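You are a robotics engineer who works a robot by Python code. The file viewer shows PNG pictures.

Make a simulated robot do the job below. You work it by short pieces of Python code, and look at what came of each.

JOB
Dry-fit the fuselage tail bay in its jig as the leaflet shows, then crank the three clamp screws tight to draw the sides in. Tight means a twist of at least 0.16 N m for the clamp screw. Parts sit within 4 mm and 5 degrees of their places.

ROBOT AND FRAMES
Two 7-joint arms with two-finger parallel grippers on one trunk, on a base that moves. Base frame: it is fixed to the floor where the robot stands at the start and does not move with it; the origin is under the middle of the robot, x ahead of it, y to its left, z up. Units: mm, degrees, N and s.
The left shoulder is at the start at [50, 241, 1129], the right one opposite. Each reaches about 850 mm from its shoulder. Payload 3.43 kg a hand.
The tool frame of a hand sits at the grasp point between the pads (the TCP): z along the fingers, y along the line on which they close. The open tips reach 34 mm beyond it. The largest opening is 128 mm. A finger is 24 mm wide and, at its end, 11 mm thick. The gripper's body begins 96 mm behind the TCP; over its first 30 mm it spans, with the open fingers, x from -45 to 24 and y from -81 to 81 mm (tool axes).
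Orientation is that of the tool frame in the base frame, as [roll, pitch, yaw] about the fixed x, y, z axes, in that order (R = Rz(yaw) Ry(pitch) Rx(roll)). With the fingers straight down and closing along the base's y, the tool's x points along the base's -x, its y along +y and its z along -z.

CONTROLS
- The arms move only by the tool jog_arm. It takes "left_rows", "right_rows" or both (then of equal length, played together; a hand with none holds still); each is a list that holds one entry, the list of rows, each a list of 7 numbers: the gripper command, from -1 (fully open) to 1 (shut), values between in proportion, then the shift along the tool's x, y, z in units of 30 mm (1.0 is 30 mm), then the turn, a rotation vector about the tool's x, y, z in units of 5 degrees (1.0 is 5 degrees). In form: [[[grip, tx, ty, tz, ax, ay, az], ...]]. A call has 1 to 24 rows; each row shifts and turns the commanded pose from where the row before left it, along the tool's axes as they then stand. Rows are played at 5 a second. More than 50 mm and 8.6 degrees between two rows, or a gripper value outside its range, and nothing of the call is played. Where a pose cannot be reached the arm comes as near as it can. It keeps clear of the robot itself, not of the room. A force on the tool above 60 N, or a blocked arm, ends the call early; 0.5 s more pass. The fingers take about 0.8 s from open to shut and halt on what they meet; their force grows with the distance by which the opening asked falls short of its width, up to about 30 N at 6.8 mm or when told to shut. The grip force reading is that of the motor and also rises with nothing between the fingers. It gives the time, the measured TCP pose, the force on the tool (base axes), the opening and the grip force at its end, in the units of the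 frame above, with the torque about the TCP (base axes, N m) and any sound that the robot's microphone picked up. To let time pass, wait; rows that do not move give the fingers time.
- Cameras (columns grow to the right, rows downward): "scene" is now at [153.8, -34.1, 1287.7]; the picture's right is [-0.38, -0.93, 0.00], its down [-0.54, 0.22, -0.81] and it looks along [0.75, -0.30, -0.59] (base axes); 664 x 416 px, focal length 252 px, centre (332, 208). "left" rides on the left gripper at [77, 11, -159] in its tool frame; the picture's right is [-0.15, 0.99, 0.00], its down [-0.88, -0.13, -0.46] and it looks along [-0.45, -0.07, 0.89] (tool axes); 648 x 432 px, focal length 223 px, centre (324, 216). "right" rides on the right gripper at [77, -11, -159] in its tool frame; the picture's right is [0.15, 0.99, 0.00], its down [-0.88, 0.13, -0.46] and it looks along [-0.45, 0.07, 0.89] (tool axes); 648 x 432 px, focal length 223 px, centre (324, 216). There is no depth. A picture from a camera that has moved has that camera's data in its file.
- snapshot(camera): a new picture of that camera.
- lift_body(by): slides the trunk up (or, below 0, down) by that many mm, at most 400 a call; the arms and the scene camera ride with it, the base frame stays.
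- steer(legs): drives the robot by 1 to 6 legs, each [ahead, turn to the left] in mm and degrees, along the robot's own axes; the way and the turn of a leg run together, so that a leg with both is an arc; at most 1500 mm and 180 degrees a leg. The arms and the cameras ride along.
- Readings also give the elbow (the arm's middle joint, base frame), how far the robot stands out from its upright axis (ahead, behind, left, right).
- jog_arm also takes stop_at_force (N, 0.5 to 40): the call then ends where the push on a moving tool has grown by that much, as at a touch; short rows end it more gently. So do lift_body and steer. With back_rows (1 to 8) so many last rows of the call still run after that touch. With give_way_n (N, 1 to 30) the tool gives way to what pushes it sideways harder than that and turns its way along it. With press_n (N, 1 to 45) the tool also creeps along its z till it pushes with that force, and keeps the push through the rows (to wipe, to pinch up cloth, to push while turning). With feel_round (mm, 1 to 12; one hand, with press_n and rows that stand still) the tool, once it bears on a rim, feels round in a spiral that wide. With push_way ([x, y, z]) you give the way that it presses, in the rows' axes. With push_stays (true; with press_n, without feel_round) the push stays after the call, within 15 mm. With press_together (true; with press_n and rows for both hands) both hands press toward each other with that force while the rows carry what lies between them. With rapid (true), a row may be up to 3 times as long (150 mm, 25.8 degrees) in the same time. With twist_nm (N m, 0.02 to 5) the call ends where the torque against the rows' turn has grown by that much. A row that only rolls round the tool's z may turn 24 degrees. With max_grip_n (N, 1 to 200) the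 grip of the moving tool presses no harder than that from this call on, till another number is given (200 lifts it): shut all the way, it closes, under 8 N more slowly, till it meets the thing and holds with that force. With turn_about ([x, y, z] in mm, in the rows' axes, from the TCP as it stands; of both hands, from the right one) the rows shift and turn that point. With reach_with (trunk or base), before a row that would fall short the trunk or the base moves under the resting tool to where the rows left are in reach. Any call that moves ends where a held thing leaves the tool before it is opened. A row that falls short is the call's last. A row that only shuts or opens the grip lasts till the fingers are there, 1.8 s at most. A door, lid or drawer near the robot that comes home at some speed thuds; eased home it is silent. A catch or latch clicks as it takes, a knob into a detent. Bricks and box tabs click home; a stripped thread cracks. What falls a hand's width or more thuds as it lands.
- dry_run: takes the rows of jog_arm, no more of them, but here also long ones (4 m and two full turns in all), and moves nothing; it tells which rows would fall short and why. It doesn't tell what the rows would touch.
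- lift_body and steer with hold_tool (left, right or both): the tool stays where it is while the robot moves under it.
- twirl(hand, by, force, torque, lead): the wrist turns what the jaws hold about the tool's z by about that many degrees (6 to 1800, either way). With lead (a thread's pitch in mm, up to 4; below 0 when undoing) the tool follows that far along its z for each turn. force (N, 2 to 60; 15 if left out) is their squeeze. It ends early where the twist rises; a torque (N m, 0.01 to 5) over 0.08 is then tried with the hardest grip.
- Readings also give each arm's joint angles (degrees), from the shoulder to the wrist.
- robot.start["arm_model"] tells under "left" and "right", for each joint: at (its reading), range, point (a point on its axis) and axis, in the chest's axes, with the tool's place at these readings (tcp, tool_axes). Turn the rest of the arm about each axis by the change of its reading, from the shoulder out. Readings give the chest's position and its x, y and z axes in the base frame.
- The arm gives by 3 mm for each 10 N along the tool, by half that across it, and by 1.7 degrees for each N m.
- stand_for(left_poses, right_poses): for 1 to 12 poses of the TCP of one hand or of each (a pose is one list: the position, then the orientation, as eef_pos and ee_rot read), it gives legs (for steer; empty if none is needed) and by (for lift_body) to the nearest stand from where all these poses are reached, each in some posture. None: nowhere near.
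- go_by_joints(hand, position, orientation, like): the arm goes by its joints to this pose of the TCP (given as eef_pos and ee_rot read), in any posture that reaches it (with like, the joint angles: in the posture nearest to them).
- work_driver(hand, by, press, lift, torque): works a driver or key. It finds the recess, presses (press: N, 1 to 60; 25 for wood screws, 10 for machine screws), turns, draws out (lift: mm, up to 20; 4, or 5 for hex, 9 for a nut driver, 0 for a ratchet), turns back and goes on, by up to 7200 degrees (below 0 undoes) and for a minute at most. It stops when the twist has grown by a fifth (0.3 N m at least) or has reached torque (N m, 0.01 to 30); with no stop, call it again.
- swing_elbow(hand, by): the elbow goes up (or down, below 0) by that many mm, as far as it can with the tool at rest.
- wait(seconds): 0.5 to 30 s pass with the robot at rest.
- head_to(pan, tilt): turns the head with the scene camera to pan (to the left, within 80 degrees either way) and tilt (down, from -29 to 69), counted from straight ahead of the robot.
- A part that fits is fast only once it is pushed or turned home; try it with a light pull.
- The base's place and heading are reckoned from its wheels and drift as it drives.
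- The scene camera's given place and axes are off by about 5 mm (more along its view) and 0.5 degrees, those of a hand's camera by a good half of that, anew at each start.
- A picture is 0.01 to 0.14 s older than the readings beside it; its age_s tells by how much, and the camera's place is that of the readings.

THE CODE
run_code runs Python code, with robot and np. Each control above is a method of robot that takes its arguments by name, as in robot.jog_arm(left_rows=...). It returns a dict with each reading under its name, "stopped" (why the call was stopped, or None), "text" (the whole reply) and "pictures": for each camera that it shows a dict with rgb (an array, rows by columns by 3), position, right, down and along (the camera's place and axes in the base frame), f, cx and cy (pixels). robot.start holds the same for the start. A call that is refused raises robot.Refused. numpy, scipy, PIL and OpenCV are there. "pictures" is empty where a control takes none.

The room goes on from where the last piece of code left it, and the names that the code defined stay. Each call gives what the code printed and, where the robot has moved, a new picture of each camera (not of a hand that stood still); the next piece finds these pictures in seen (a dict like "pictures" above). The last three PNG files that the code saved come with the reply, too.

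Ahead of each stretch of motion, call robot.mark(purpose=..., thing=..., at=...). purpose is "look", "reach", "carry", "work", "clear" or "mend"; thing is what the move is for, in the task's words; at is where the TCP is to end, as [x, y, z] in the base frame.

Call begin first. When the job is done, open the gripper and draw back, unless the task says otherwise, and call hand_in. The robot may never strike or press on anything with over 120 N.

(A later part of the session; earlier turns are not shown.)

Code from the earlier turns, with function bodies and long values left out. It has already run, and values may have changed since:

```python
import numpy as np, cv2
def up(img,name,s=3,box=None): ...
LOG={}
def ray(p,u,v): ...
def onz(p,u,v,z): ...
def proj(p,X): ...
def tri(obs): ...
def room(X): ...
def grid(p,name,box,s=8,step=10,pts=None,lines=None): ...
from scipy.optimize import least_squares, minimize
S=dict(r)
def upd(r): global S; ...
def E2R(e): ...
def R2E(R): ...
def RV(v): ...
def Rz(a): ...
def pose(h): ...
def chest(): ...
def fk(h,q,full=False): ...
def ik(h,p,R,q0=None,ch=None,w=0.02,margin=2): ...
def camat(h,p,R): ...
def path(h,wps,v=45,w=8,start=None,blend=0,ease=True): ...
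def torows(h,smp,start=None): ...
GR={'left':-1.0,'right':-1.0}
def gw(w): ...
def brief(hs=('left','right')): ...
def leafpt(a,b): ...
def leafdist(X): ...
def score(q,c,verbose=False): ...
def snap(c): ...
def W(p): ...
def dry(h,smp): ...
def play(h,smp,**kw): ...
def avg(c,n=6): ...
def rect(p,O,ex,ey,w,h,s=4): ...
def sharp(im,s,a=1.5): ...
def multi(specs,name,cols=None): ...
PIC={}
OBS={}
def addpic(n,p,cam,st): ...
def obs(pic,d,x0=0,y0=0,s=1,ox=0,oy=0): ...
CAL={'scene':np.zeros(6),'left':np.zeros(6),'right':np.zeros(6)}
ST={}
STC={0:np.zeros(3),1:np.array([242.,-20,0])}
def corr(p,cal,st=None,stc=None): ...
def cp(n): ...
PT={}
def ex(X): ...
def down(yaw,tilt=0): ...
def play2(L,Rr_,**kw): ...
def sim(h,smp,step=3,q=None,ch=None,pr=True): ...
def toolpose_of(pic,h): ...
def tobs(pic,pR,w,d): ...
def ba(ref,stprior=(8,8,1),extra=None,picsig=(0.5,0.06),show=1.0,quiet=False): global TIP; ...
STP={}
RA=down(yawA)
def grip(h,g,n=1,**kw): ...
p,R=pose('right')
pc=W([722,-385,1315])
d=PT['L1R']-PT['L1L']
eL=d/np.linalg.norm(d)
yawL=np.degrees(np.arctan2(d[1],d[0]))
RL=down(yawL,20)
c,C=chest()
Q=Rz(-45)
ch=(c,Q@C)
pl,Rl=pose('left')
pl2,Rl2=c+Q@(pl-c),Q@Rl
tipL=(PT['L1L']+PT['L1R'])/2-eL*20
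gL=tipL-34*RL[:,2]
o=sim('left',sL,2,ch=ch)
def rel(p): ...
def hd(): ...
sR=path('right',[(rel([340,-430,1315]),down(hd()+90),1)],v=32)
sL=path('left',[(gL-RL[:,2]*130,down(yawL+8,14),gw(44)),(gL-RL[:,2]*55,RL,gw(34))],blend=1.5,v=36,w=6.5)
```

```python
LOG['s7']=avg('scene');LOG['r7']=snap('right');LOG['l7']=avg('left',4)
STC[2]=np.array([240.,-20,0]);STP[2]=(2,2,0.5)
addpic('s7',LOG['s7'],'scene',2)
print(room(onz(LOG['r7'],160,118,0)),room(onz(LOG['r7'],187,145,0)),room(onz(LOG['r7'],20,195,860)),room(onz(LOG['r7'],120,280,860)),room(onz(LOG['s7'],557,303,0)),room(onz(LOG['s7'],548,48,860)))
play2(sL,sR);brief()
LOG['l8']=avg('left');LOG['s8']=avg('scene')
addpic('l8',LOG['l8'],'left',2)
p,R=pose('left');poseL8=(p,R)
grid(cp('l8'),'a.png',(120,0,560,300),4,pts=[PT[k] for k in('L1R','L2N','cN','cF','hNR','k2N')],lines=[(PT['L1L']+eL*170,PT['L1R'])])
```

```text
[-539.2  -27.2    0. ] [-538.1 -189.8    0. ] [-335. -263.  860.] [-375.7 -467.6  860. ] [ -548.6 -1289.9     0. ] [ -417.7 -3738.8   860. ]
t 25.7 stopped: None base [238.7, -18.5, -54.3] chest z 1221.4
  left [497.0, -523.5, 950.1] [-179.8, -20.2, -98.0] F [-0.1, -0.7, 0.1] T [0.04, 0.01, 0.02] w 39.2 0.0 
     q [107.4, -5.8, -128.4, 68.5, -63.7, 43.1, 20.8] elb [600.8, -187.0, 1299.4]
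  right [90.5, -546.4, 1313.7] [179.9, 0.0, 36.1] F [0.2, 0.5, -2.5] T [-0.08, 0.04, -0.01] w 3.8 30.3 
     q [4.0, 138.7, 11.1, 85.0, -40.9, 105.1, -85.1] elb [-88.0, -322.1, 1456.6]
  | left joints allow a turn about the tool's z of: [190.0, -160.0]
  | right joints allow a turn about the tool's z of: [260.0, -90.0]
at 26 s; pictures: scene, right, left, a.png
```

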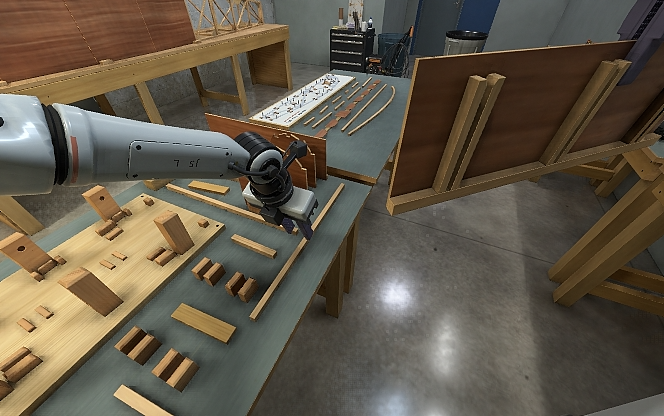

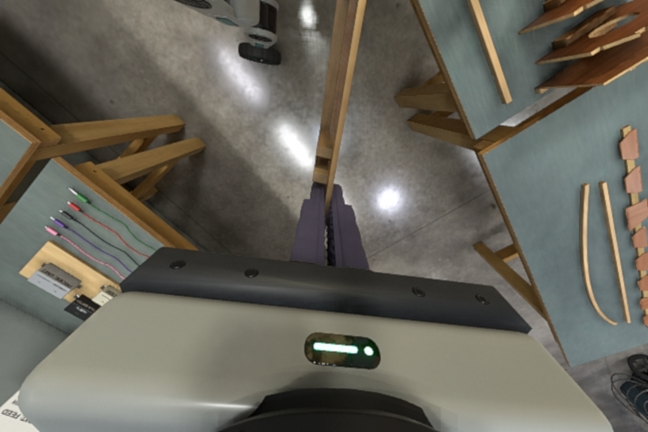

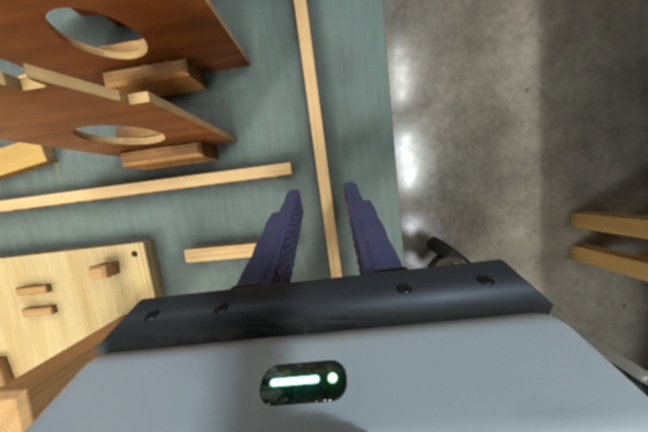

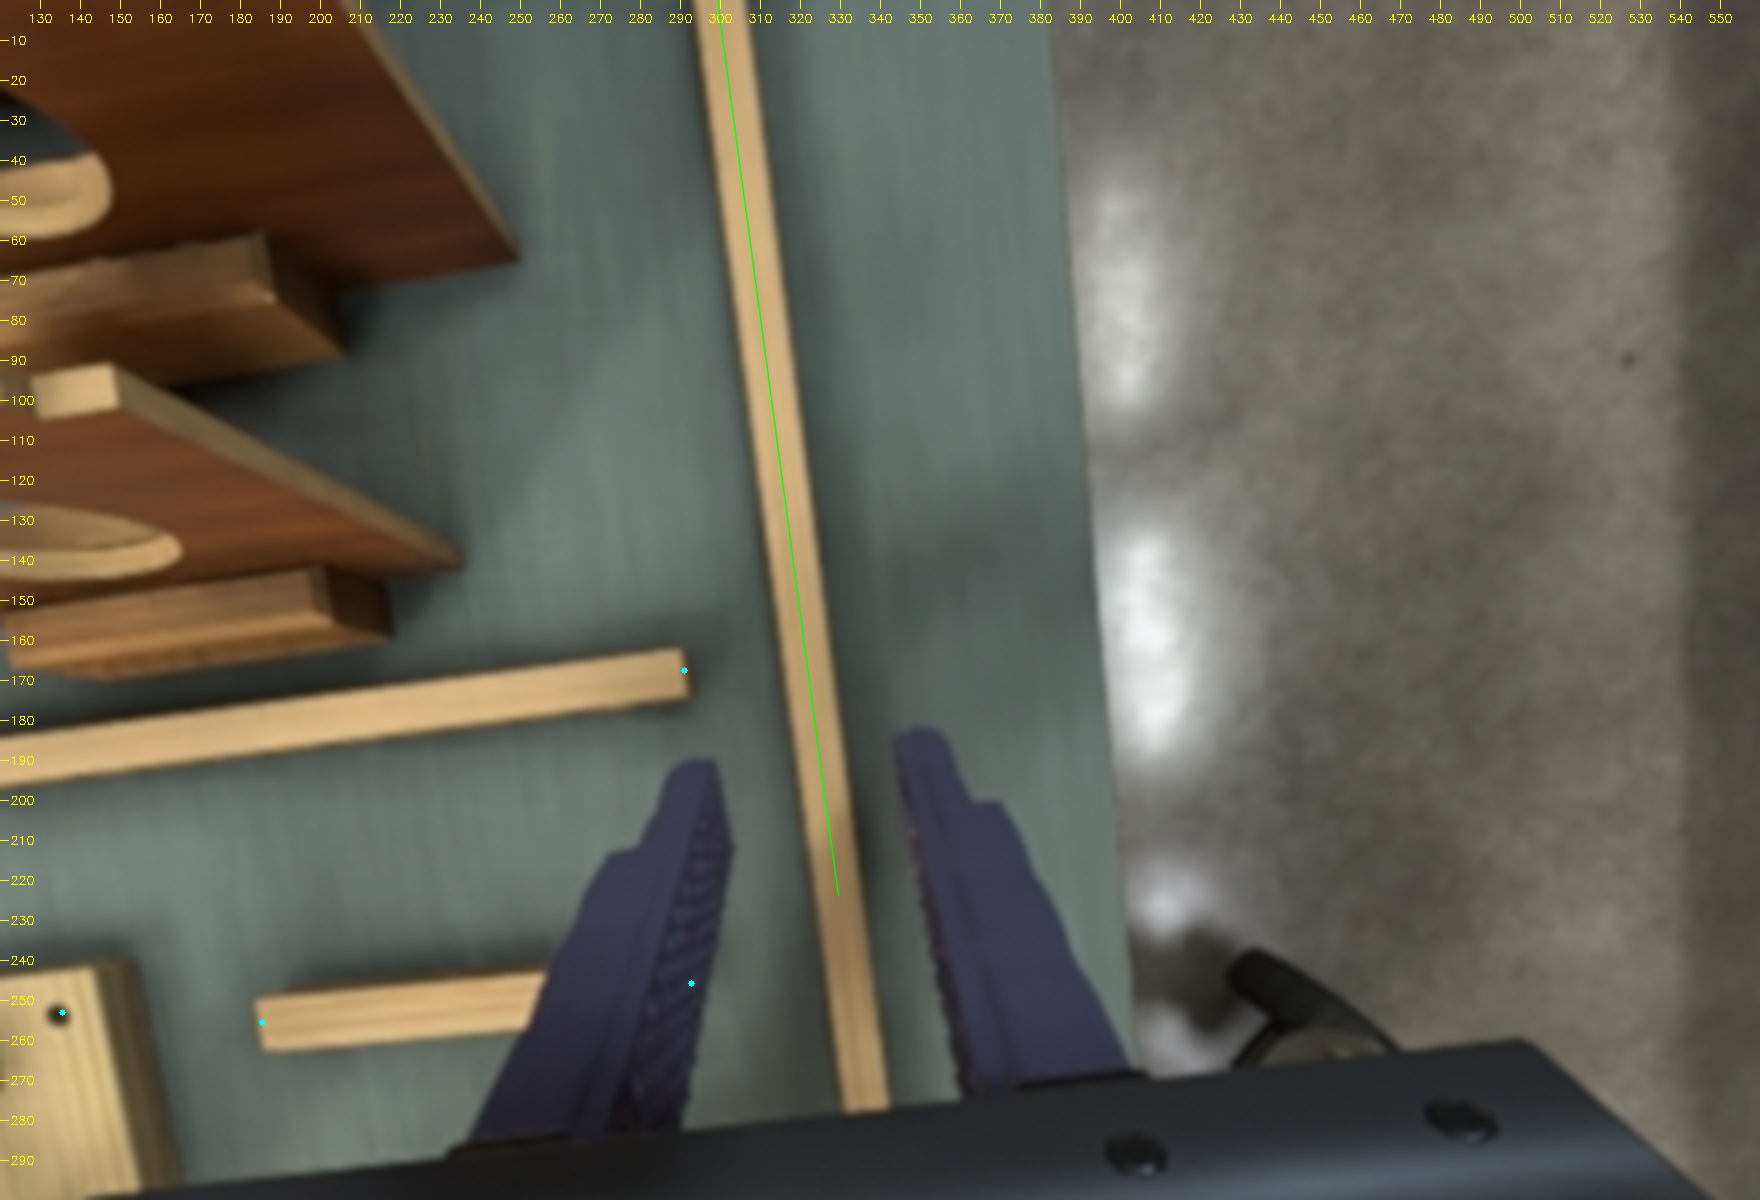

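```python
obs('l8',dict(hNR=(57,1015),cF=(260,1025),L2N=(682,673)),120,0,4)
tobs('l8',poseL8,39.2,{(1,-1):(298.9,190.2),(-1,-1):(303.4,212),(1,1):(343.2,183.5)})
def line(h,p,R,g,v=25,w=6,start=None):
    return [(a,b,g) for a,b,_ in path(h,[(p,R,g)],v=v,w=w,start=start)]
gL2=gL+W([0.5,0,-0.5])
play('left',line('left',gL2+[0,0,12],RL,gw(28),v=25)+line('left',gL2,RL,gw(28),v=5,start=(gL2+[0,0,12],RL)),stop_at_force=6);brief(['left']);print(gL2)
```

```text
t 28.6 stopped: None base [238.7, -18.5, -54.3] chest z 1220.2
  left [493.6, -544.4, 898.0] [180.0, -20.1, -97.6] F [0.2, 0.1, 0.2] T [0.02, 0.01, 0.02] w 27.9 0.0 
     q [96.2, -8.6, -124.8, 57.5, -70.5, 45.0, 18.7] elb [594.9, -202.8, 1242.2]
  | left joints allow a turn about the tool's z of: [190.0, -160.0]
[ 494.4 -542.7  897.6]
at 29 s; pictures: scene, left
```

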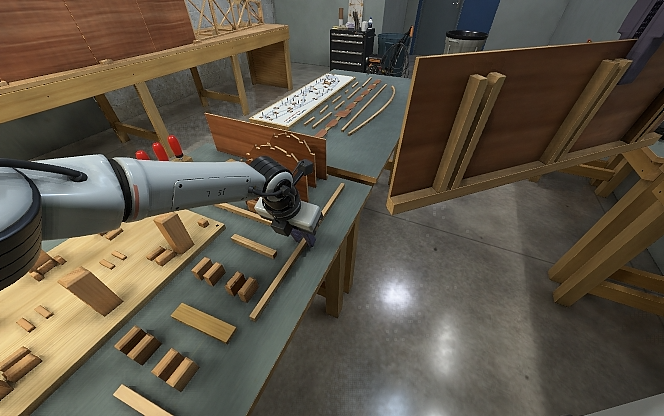

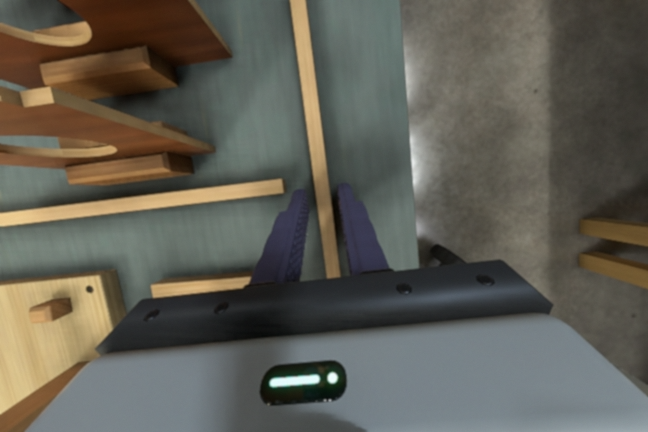

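```python
grip('left',1.0);brief(['left'])
LOG['l9']=avg('left',4);p,R=pose('left');gripL=(p.copy(),R.copy())
pc=rel([410,220,1215]);Rc=down(hd()+45,20)
robot.mark(purpose="carry",thing="longeron",at=list(map(float,pc)))
sL=path('left',[(p+[0,0,60],R,1),(p+W([10,110,240]),down(yawL+6,20),1),(pc,Rc,1)],blend=1.5,v=40,w=7.5)
print(len(sL));o=dry('left',sL)
if 'every row' in o['text'] and S['left_width']>8:
    play('left',sL);brief()
```

```text
t 29.3 stopped: None base [238.7, -18.5, -54.3] chest z 1220.2
  left [493.8, -544.9, 898.2] [179.7, -19.8, -97.4] F [-0.4, -0.5, 0.7] T [0.02, -0.02, 0.0] w 11.1 30.3 
     q [95.8, -8.8, -124.4, 56.5, -70.0, 45.9, 17.8] elb [589.1, -203.8, 1239.5]
  | left joints allow a turn about the tool's z of: [190.0, -160.0]
19
every row is in reach
t 33.6 stopped: None base [238.7, -18.5, -54.3] chest z 1220.9
  left [655.6, -223.1, 1214.1] [179.9, -20.1, -9.0] F [0.3, -0.2, -0.5] T [0.01, 0.01, -0.02] w 11.1 29.8 
     q [148.8, 37.6, -118.2, 111.3, -64.1, 92.9, 105.8] elb [687.4, 66.0, 1438.6]
  right [90.4, -546.3, 1314.0] [179.9, 0.0, 36.1] F [-0.3, -0.5, -2.2] T [-0.11, 0.03, 0.0] w 3.8 30.2 
     q [4.2, 139.6, 10.1, 84.9, -40.1, 104.5, -85.9] elb [-83.2, -321.2, 1460.3]
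  | left joints allow a turn about the tool's z of: [280.0, -80.0]
at 34 s; pictures: scene, left
```

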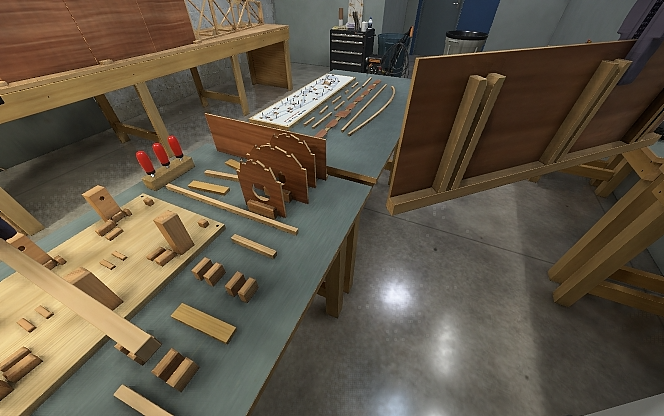

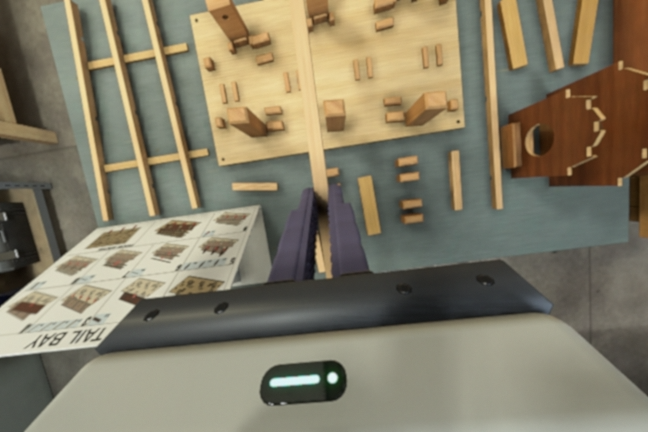

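```python
LOG['l10']=avg('left');LOG['s10']=avg('scene');poseL10=pose('left');poseR10=pose('right')
def predict(legs,x=None):
    if x is None:
        b=S['robot x, y, heading'];x=np.r_[room([b[0],b[1],0])[:2],b[2]+8.8]
    x=np.array(x,float)
    for a,t in legs:
        n=50
        for i in range(n):
            hm=np.radians(x[2]+t/n/2);x[0]+=a/n*np.cos(hm);x[1]+=a/n*np.sin(hm);x[2]+=t/n
        print(x)
    return x
legs=[[-200,70],[150,65.5],[410,0],[660,-90],[600,0]]
predict(legs)
robot.mark(purpose="carry",thing="front side and longeron",at=list(map(float,W([1500,570,1315]))))
upd(robot.steer(legs=legs));brief();predict([[0,0]])
```

```text
[54.1 52.5 24.5]
[130.9 171.9  90. ]
[130.9 581.9  90. ]
[ 551.1 1002.     0. ]
[1151.1 1002.     0. ]
t 49.1 stopped: None base [1269.1, 899.6, -6.0] chest z 1221.0
  left [1696.6, 1075.4, 1213.9] [179.7, -20.1, 39.1] F [-0.4, -0.1, -1.1] T [-0.02, 0.03, -0.02] w 11.1 29.8 
     q [148.7, 37.9, -118.0, 111.4, -64.3, 92.9, 105.9] elb [1498.0, 1294.5, 1434.8]
  right [1558.7, 437.0, 1314.3] [179.9, 0.1, 83.6] F [0.9, 0.1, -2.2] T [-0.06, 0.01, 0.01] w 3.8 29.9 
     q [4.3, 139.6, 10.0, 85.1, -40.2, 104.4, -85.3] elb [1272.6, 457.4, 1460.2]
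  | cut short: leg 4
[1116.5 1083.2    2.8]
at 49 s; pictures: scene, right, left
```

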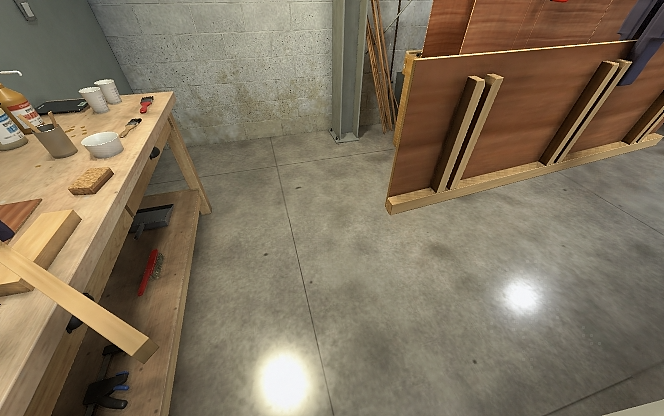

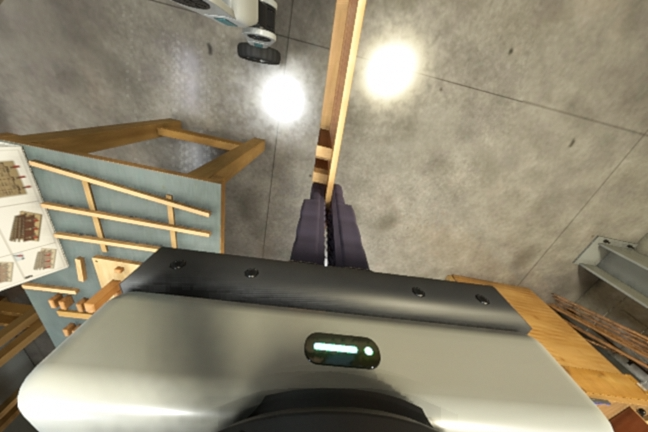

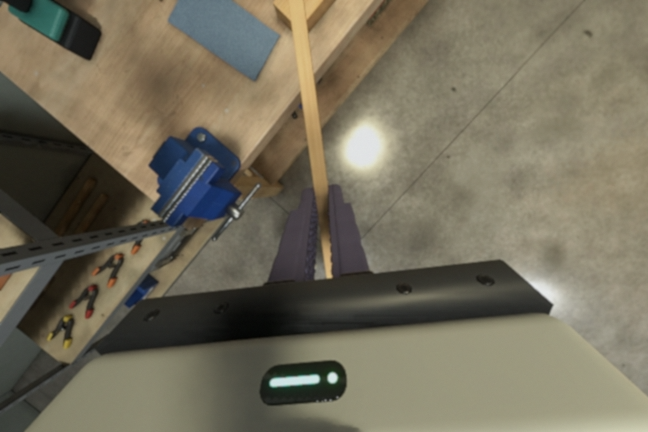

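```python
print(S['text'])
r11=snap('right');l11=snap('left');s11=snap('scene')
print('bench corner',room(onz(r11,222,183,860)),'stringer end',room(onz(r11,30,163,882)),room(onz(r11,209,214,882)))
for z in (860,900): print('bench2',room(onz(s11,173,92,z)),room(onz(s11,60,330,z)),room(onz(l11,390,0,z)),room(onz(l11,240,165,z)),room(onz(l11,155,200,z)))
print('leg',room(onz(s11,207,214,0)),room(onz(l11,275,195,0)))
up(l11['rgb'],'a.png',2)
```

```text
t: 49.1
left_eef_pos: [1696.6, 1075.4, 1213.9]
left_ee_rot: [179.7, -20.1, 39.1]
left_wrist_force: [-0.4, -0.1, -1.1]
left_ft_torque: [-0.02, 0.03, -0.02]
left_width: 11.1
left_grip_force: 29.8
left_joint angles: [148.7, 37.9, -118.0, 111.4, -64.3, 92.9, 105.9]
left_elbow: [1498.0, 1294.5, 1434.8]
right_eef_pos: [1558.7, 437.0, 1314.3]
right_ee_rot: [179.9, 0.1, 83.6]
right_wrist_force: [0.9, 0.1, -2.2]
right_ft_torque: [-0.06, 0.01, 0.01]
right_width: 3.8
right_grip_force: 29.9
right_joint angles: [4.3, 139.6, 10.0, 85.1, -40.2, 104.4, -85.3]
right_elbow: [1272.6, 457.4, 1460.2]
trunk travel left (down, up): [-392.0, 9.0]
robot x, y, heading: [1269.1, 899.6, -6.0]
stands out: [446.0, 280.0, 487.0, 505.0]
chest position: [1269.1, 900.7, 1221.0]
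chest axes: [[0.9943, -0.1065, -0.0005], [0.1065, 0.9943, 0.0002], [0.0005, -0.0003, 1.0]]
head pan, tilt: [-19.9, 42.1]
cut short: leg 4
bench corner [1212.5  487.   860. ] stringer end [722.5 456.8 882. ] [1182.  391.  882.]
bench2 [3112.1 1512.8  860. ] [1624.4 1511.4  860. ] [1908.1 1491.1  860. ] [1430.2 1534.1  860. ] [1227.1 1647.6  860. ]
bench2 [2967.6 1477.4  900. ] [1596.5 1476.2  900. ] [1879.8 1478.8  900. ] [1437.9 1518.6  900. ] [1250.1 1623.5  900. ]
leg [2940.7 1576.4    0. ] [1259.5 1583.8    0. ]
at 49 s; pictures: a.png
```

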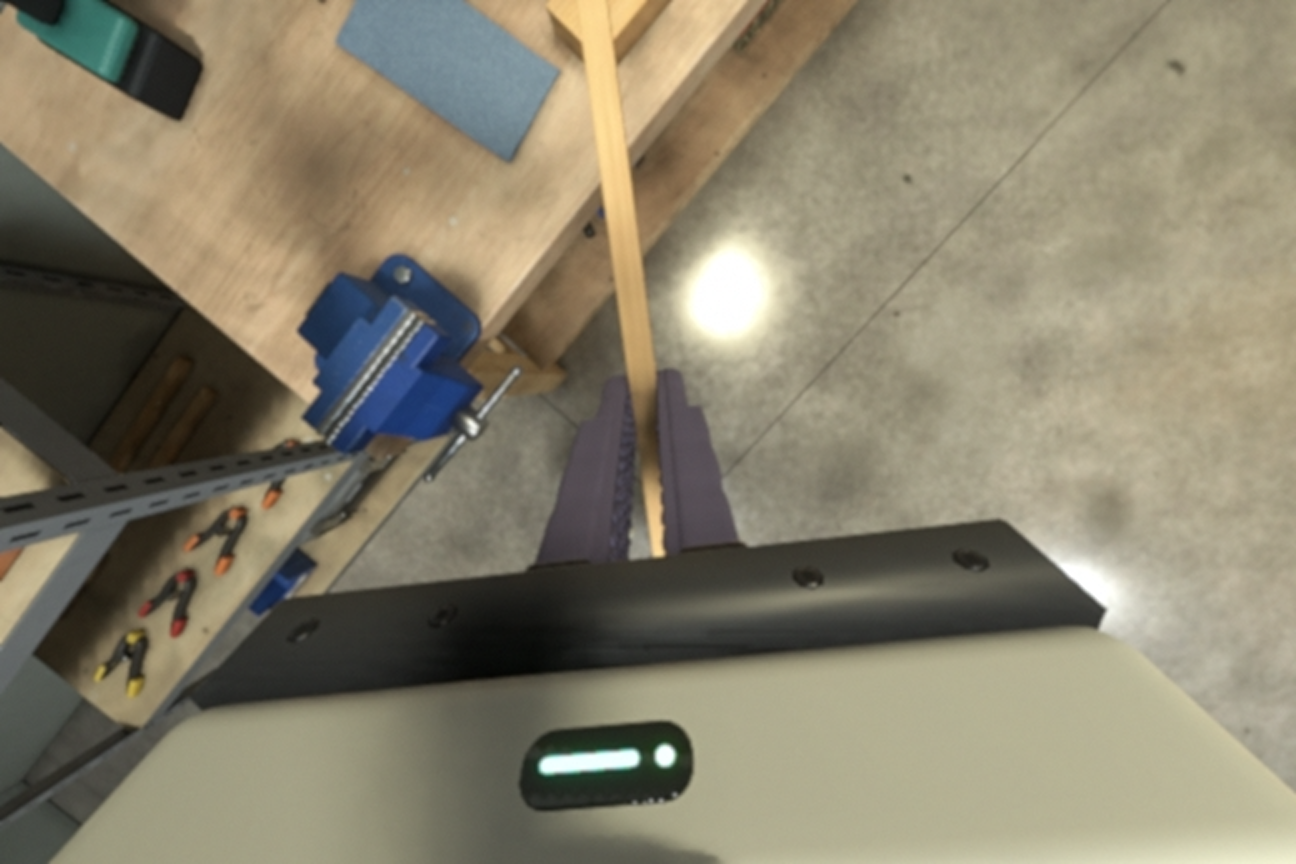

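```python
legs=[[230,-3],[707,-90],[520,0],[440,-90]]
predict(legs)
robot.mark(purpose="carry",thing="front side and longeron",at=list(map(float,W([1180,250,1315]))))
upd(robot.steer(legs=legs));brief();predict([[0,0]])
```

```text
[1346.4 1088.4   -0.2]
[1795.   636.7  -90.2]
[1793.2  116.7  -90.2]
[1512.1 -162.4 -180.2]
t 61.3 stopped: None base [1442.8, -391.2, 167.9] chest z 1221.0
  left [995.0, -519.5, 1214.3] [179.7, -20.1, -147.2] F [-0.9, -0.3, -0.9] T [0.01, 0.02, 0.0] w 11.1 29.9 
     q [148.7, 38.0, -117.9, 111.4, -64.3, 93.0, 105.8] elb [1163.2, -761.6, 1433.2]
  right [1200.1, 100.4, 1313.5] [179.9, 0.1, -102.5] F [-0.2, 1.2, -2.5] T [0.1, 0.0, 0.02] w 3.8 29.8 
     q [4.2, 139.6, 10.1, 85.0, -40.3, 104.4, -85.3] elb [1481.5, 47.4, 1462.6]
  | cut short: leg 2, 4
[1485.7 -165.9  176.7]
at 61 s; pictures: scene, right, left
```

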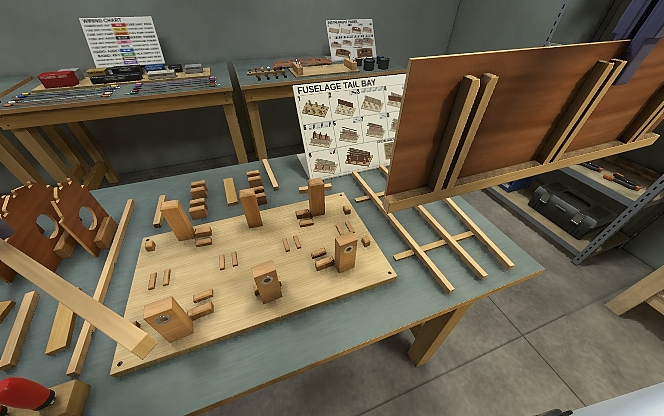

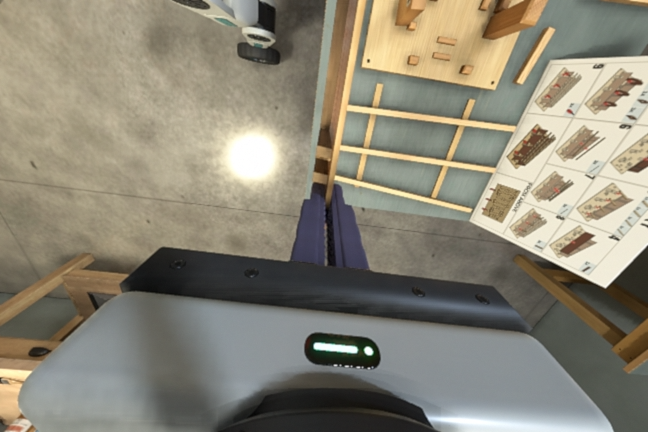

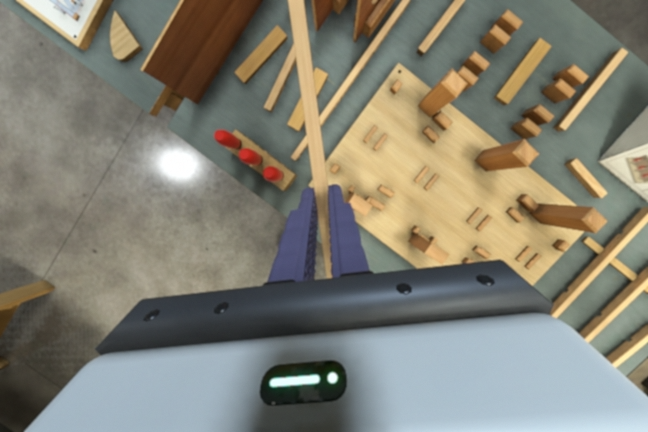

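```python
LOG['s12']=avg('scene');LOG['l12']=avg('left');LOG['r12']=avg('right')
poseL12=pose('left');poseR12=pose('right')
STC[3]=np.array([1443.,-391,0]);STP[3]=(60,60,4)
for n,c_ in (('s12','scene'),('l12','left'),('r12','right')): addpic(n,LOG[n],c_,3)
addpic('l10',LOG['l10'],'left',2)
grid(LOG['s12'],'a.png',(100,150,420,385),6)
grid(LOG['l12'],'b.png',(200,0,640,290),4)
multi([(LOG['r12'],(335,0,565,225),4),(LOG['l10'],(180,0,530,245),3)],'c.png')
```

```text
at 61 s; pictures: a.png, b.png, c.png
```

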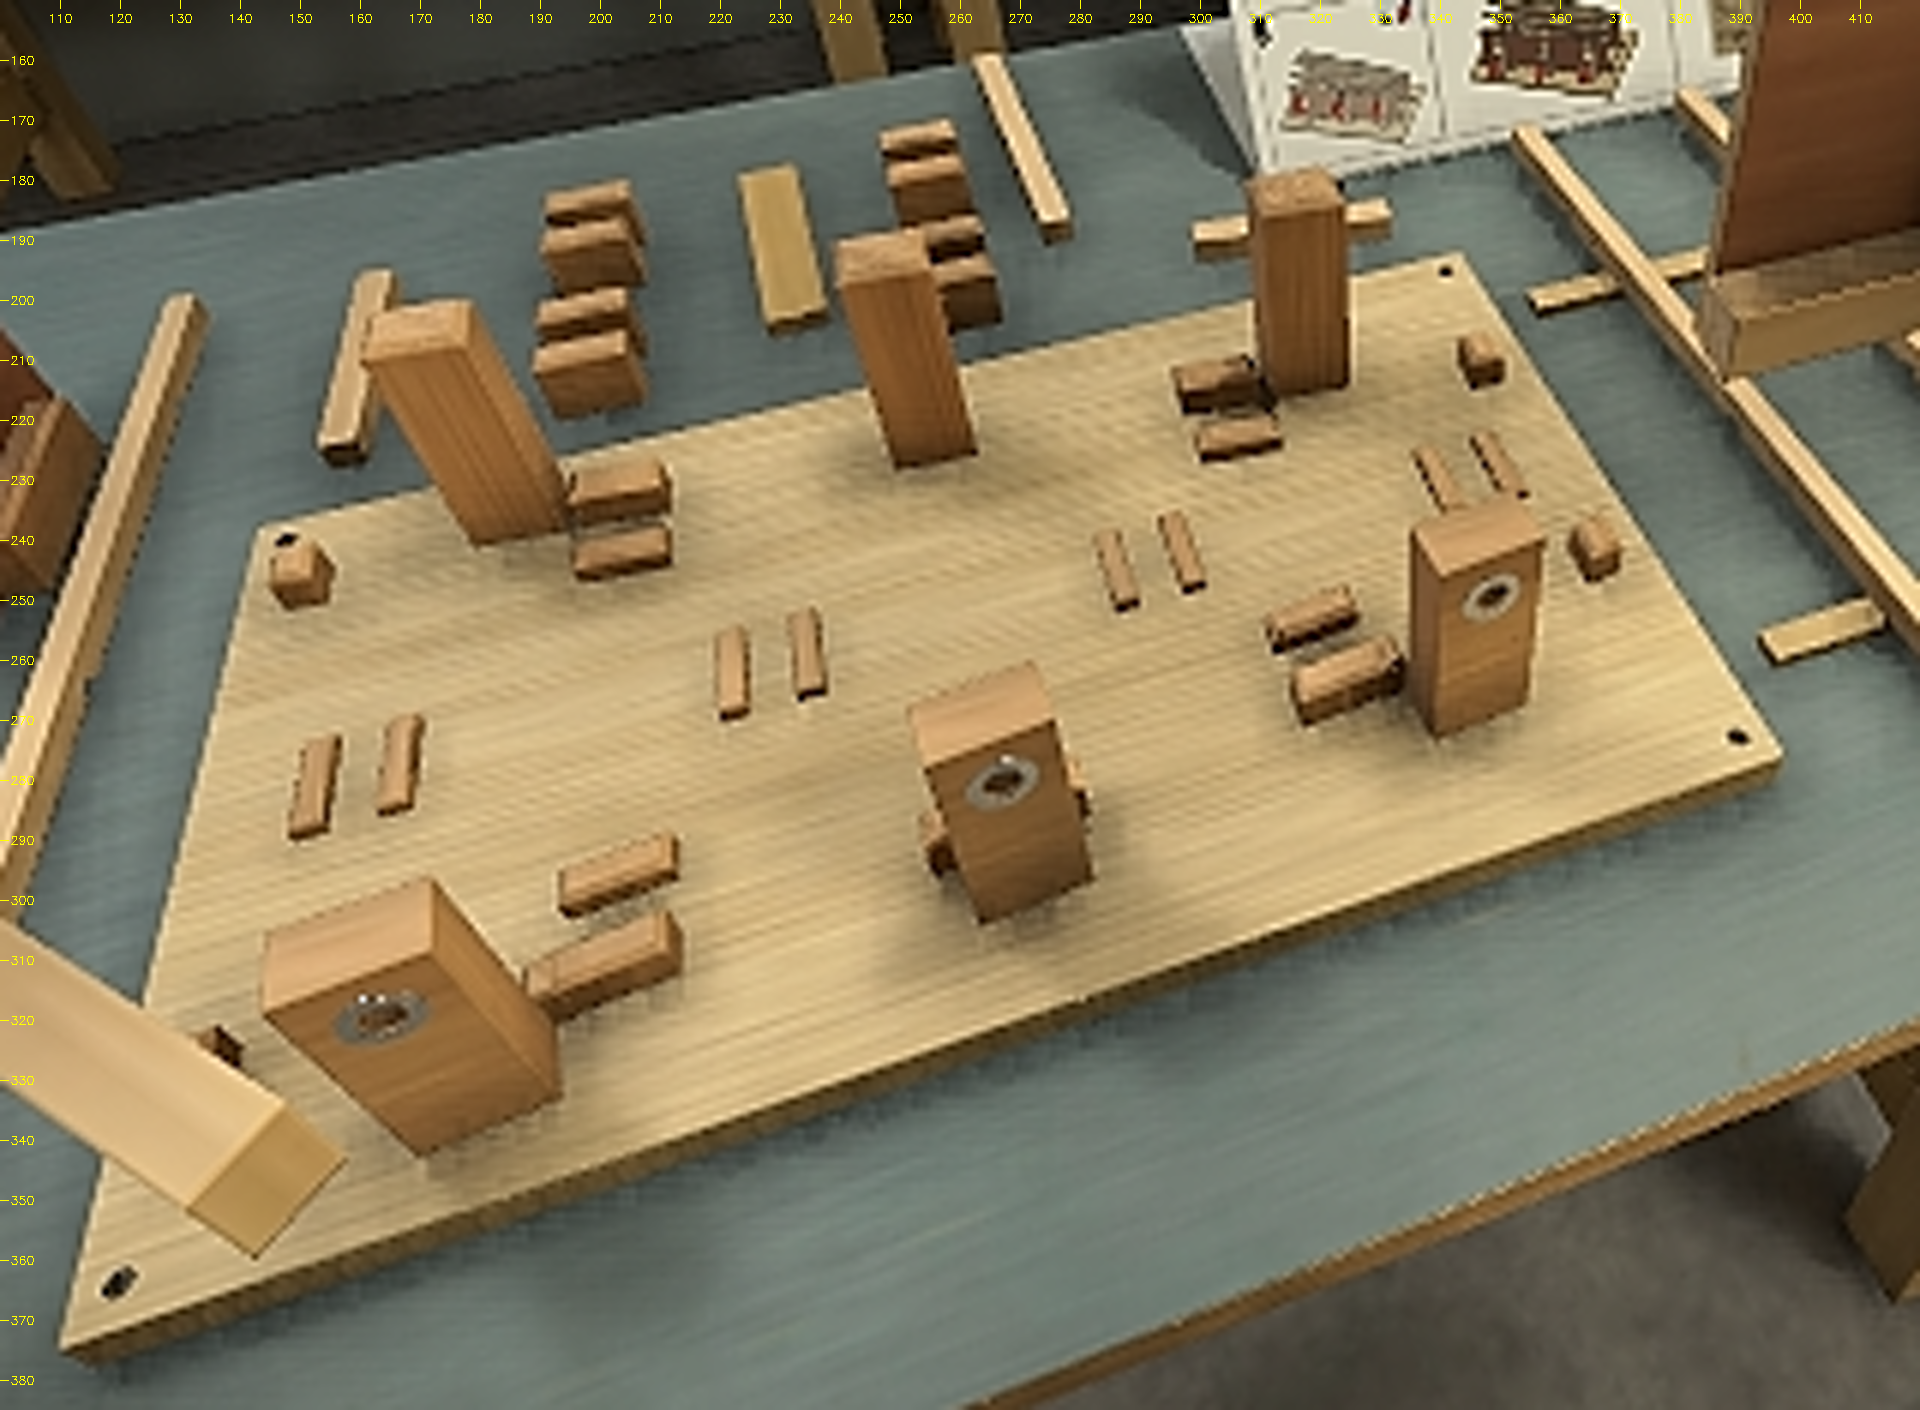

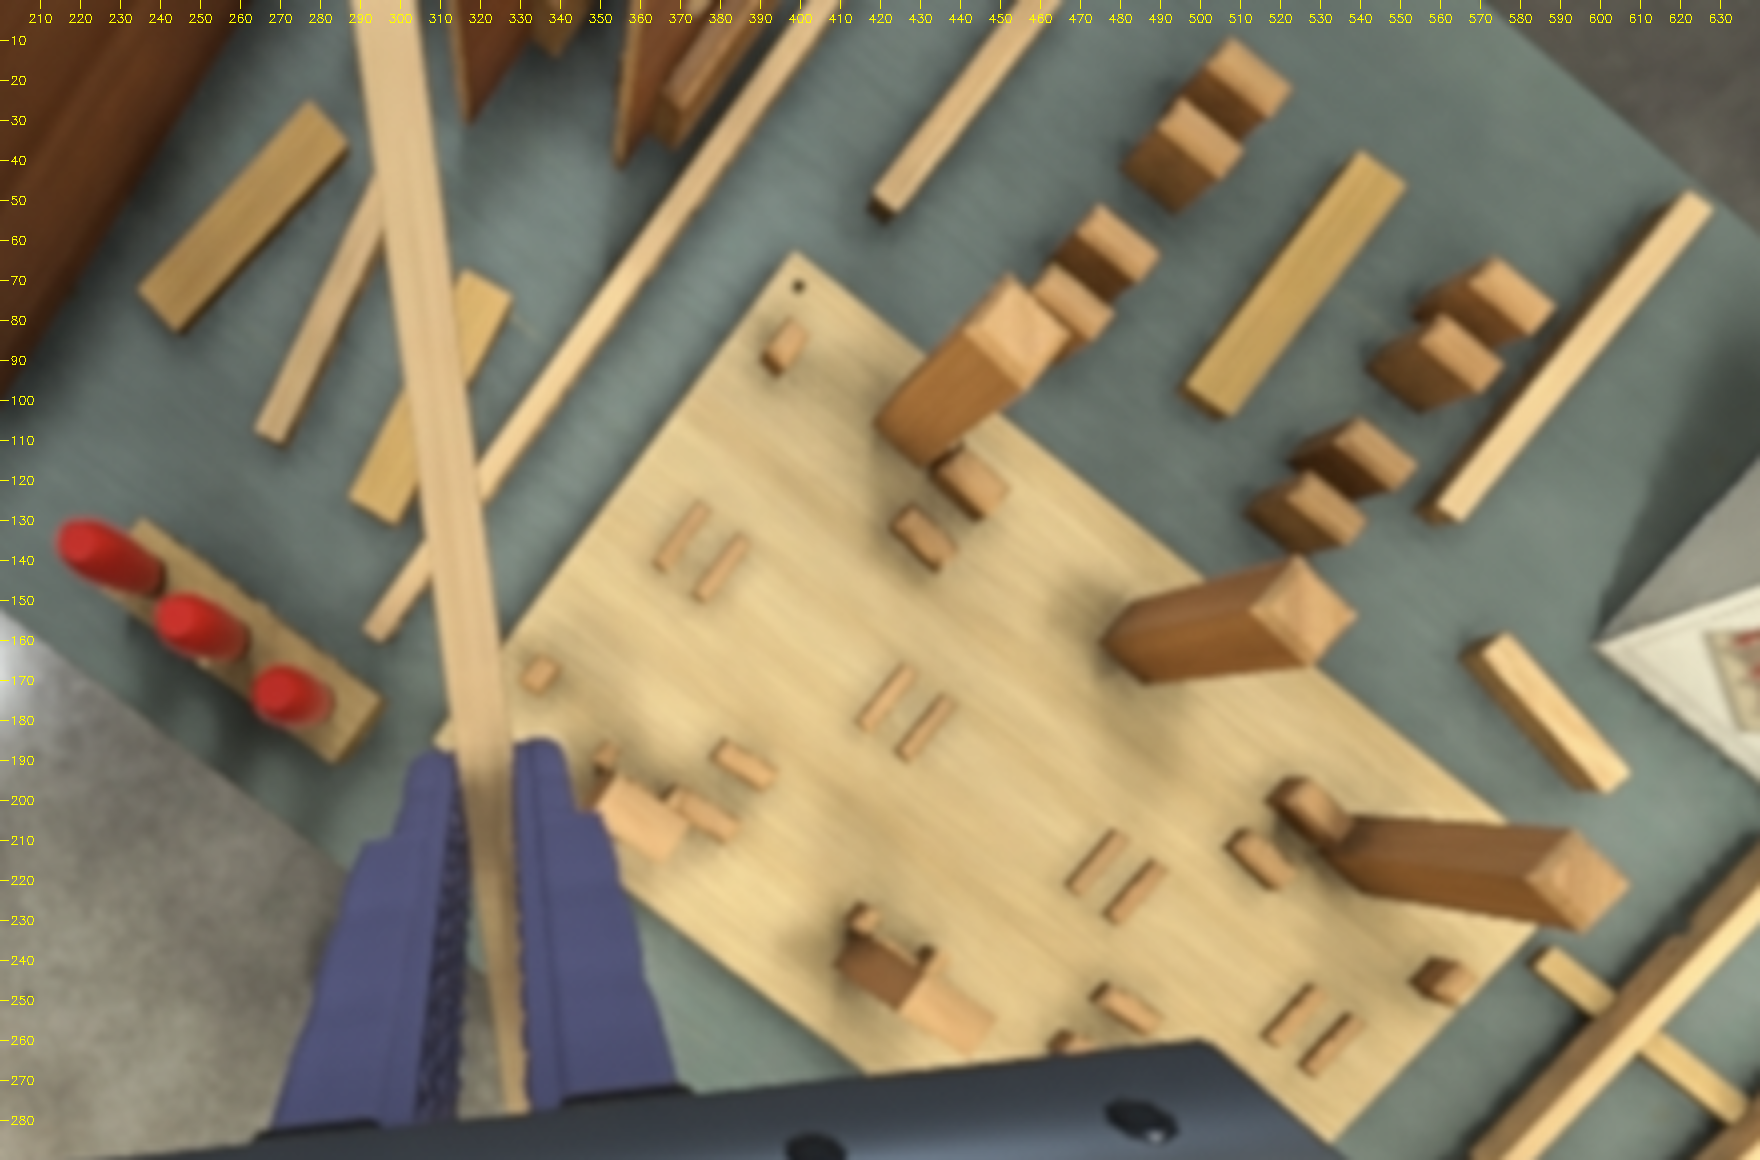

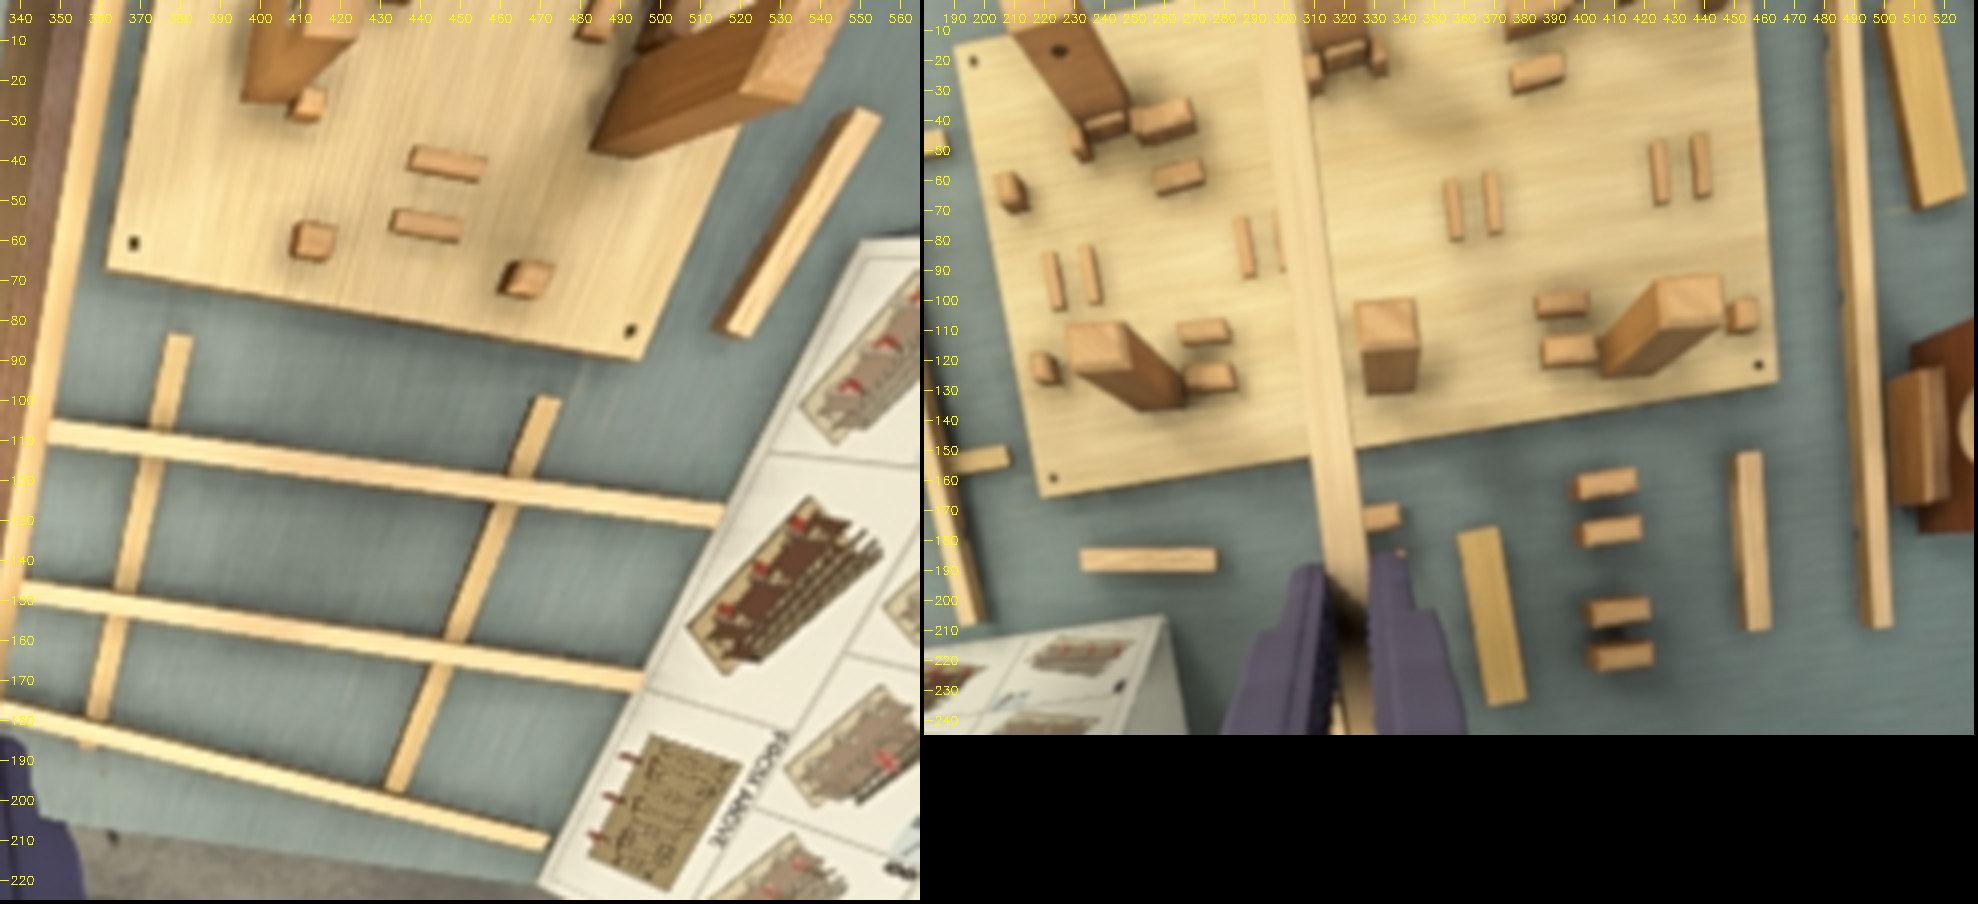

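```python
obs('s12',dict(hNR=(286,540),hNL=(1446,271),hFL=(1738,737),hFR=(119,1283),pb3=(420,327),pb2=(885,254),pb1=(1296,191),cN=(375,271),cF=(341,438),L2N=(181,296),k1N=(766,169),k1F=(796,315),bN=(984,57),bF=(1053,217),aR=(1193,229),aL=(1388,207),bt1=(1764,642),bt2=(1532,293)),100,150,6)
obs('l12',dict(hNR=(798,286),pb3=(1015,332),pb2=(1303,611),pb1=(1577,881),cF=(887,200),k1N=(1383,167),k1F=(1208,398),bN=(1701,199),bF=(1451,512),aR=(1492,642),aL=(1618,782),L2F=(374,636),k2N=(488,283),k2F=(374,511),dF=(270,437),bt2=(1546,956),rk4=(1240,77),rk3=(1199,139)),200,0,4)
obs('r12',dict(hFL=(134,243),hNL=(630,331),aR=(869,111),aL=(738,334),bt1=(180,335),bt2=(548,398)),335,0,4)
obs('l10',dict(hFL=(973,62),hNL=(1053,478),hNR=(1759,366),h1=(1060,51),pb1=(1097,346),pb2=(1386,322),pb3=(1689,301),aL=(1080,560),aR=(1216,559),k1F=(1477,531),k1N=(1507,701),cF=(1748,452),cN=(1758,629),L2N=(1881,626),rk3=(1620,611),rk4=(1625,656),k2N=(1947,197),bt2=(1008,456)),180,0,3,924)
def locate(pics,st,quiet=False):
    def f(x):
        out=[]
        for q in pics:
            ks=[k for (a,k) in OBS if a==q and k in PT];e=PIC[q]
            out.append((proj(corr(e['p'],CAL[e['cam']],x,STC[st]),np.array([PT[k] for k in ks]))-np.array([OBS[(q,k)] for k in ks])).ravel())
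        return np.concatenate(out)
    s=least_squares(f,ST.get(st,np.zeros(3)),loss='soft_l1');ST[st]=s.x
    if not quiet: print('stance',st,np.round(s.x,2).tolist(),'rms px %.2f'%np.sqrt(np.mean(s.fun**2)))
locate(['s12','l12','r12'],3)
ex0=ex
def ex(X): return ex0(X)+[(X['hFR'][2]-X['hNL'][2])/.5,(X['L2F'][2]-X['L2N'][2])/.5,(X['k2F'][2]-X['k2N'][2])/.5,(X['dF'][2]-X['cF'][2])/.5]
names=ba(1,extra=ex)
for k in names: print(k,room(PT[k]),end='; ')
```

```text
stance 3 [36.32, 17.67, 3.47] rms px 1.08
scene [-6.87  2.58  6.77  0.09  0.22 -0.2 ] +- [0.78 0.95 0.72 0.07 0.07 0.06]
left [ 0.54 -1.8   2.    0.24 -0.03 -0.22] +- [0.27 0.42 0.79 0.06 0.05 0.06]
right [-1.02  0.58 -3.33 -0.26  0.11 -0.2 ] +- [0.39 0.53 0.87 0.09 0.08 0.08]
{0: array([ 3.76, -0.88, -0.1 ]), 1: array([0., 0., 0.]), 3: array([33.73, 15.76,  3.35]), 2: array([-0.55, -0.24, -0.02])} tip [11.16  1.02 32.96] tipres [1.56 0.49 1.07 0.19 0.8  1.35 0.84 1.23 0.33 1.3  0.34 0.16 0.4  0.27
 0.97]
s0 0.30 []; l0 0.42 []; r0 0.71 []; s3 0.45 []; r3 0.34 []; l2 0.35 []; l3 0.21 []; r4 0.25 []; l8 0.23 []; s12 0.40 []; l12 0.54 [('rk4', 1.9)]; r12 0.36 []; l10 0.41 []; 
AbL [ 515.7 -180.8  874.5]; AbR [ 511.4 -663.3  874.6]; AtL [ 529.  -183.3 1008.2]; AtR [ 524.8 -663.4 1009.4]; L1L [ 567.1 -251.2  873.9]; L1R [ 575.3 -730.8  874. ]; L2F [1087.3 -486.9  874.2]; L2N [ 605.5 -488.6  873.9]; aL [740.8 104.4 874.7]; aR [726.3  -0.3 874.6]; bF [690.6 -65.8 874.6]; bN [509.1 -75.4 874.5]; bt1 [1058.7  151.4  865.9]; bt2 [828.3 151.2 866.5]; cF [ 745.4 -401.7  874.5]; cN [ 615.6 -400.2  874.3]; dF [1034.3 -597.6  874.5]; h1 [1036.9   23.6  951.4]; h2 [1050.3 -145.9  953.1]; hFL [1098.8  113.8  876.3]; hFR [1100.9 -411.4  876.5]; hNL [804.  112.9 876.5]; hNR [ 805.5 -412.   876.7]; k1F [ 718.5 -202.3  869.8]; k1N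 [ 584.  -209.1  869.9]; k2F [1031.4 -528.8  870.1]; k2N [ 898.4 -548.5  869.9]; pb1 [853.5  20.6 983.2]; pb2 [ 838.6 -149.   982.8]; pb3 [ 824.5 -318.9  982.9]; rk3 [ 645.5 -294.9  890.7]; rk4 [ 611.3 -295.4  890.5]; rl2 [ 704.1 -124.8  890.7]; rl3 [ 645.4 -124.7  890.9]; rl4 [ 611.3 -125.1  890.7]; u1a [ 520.5 -241.8  993.8]; u1b [ 519.7 -261.7  994. ]; u2a [ 518.7 -413.   993.2]; u2b [ 518.6 -432.5  993.4]; u3a [ 517.3 -583.4  993.1]; u3b [ 517.1 -603.2  993.2];
at 61 s; pictures: none, as the robot has not moved
```

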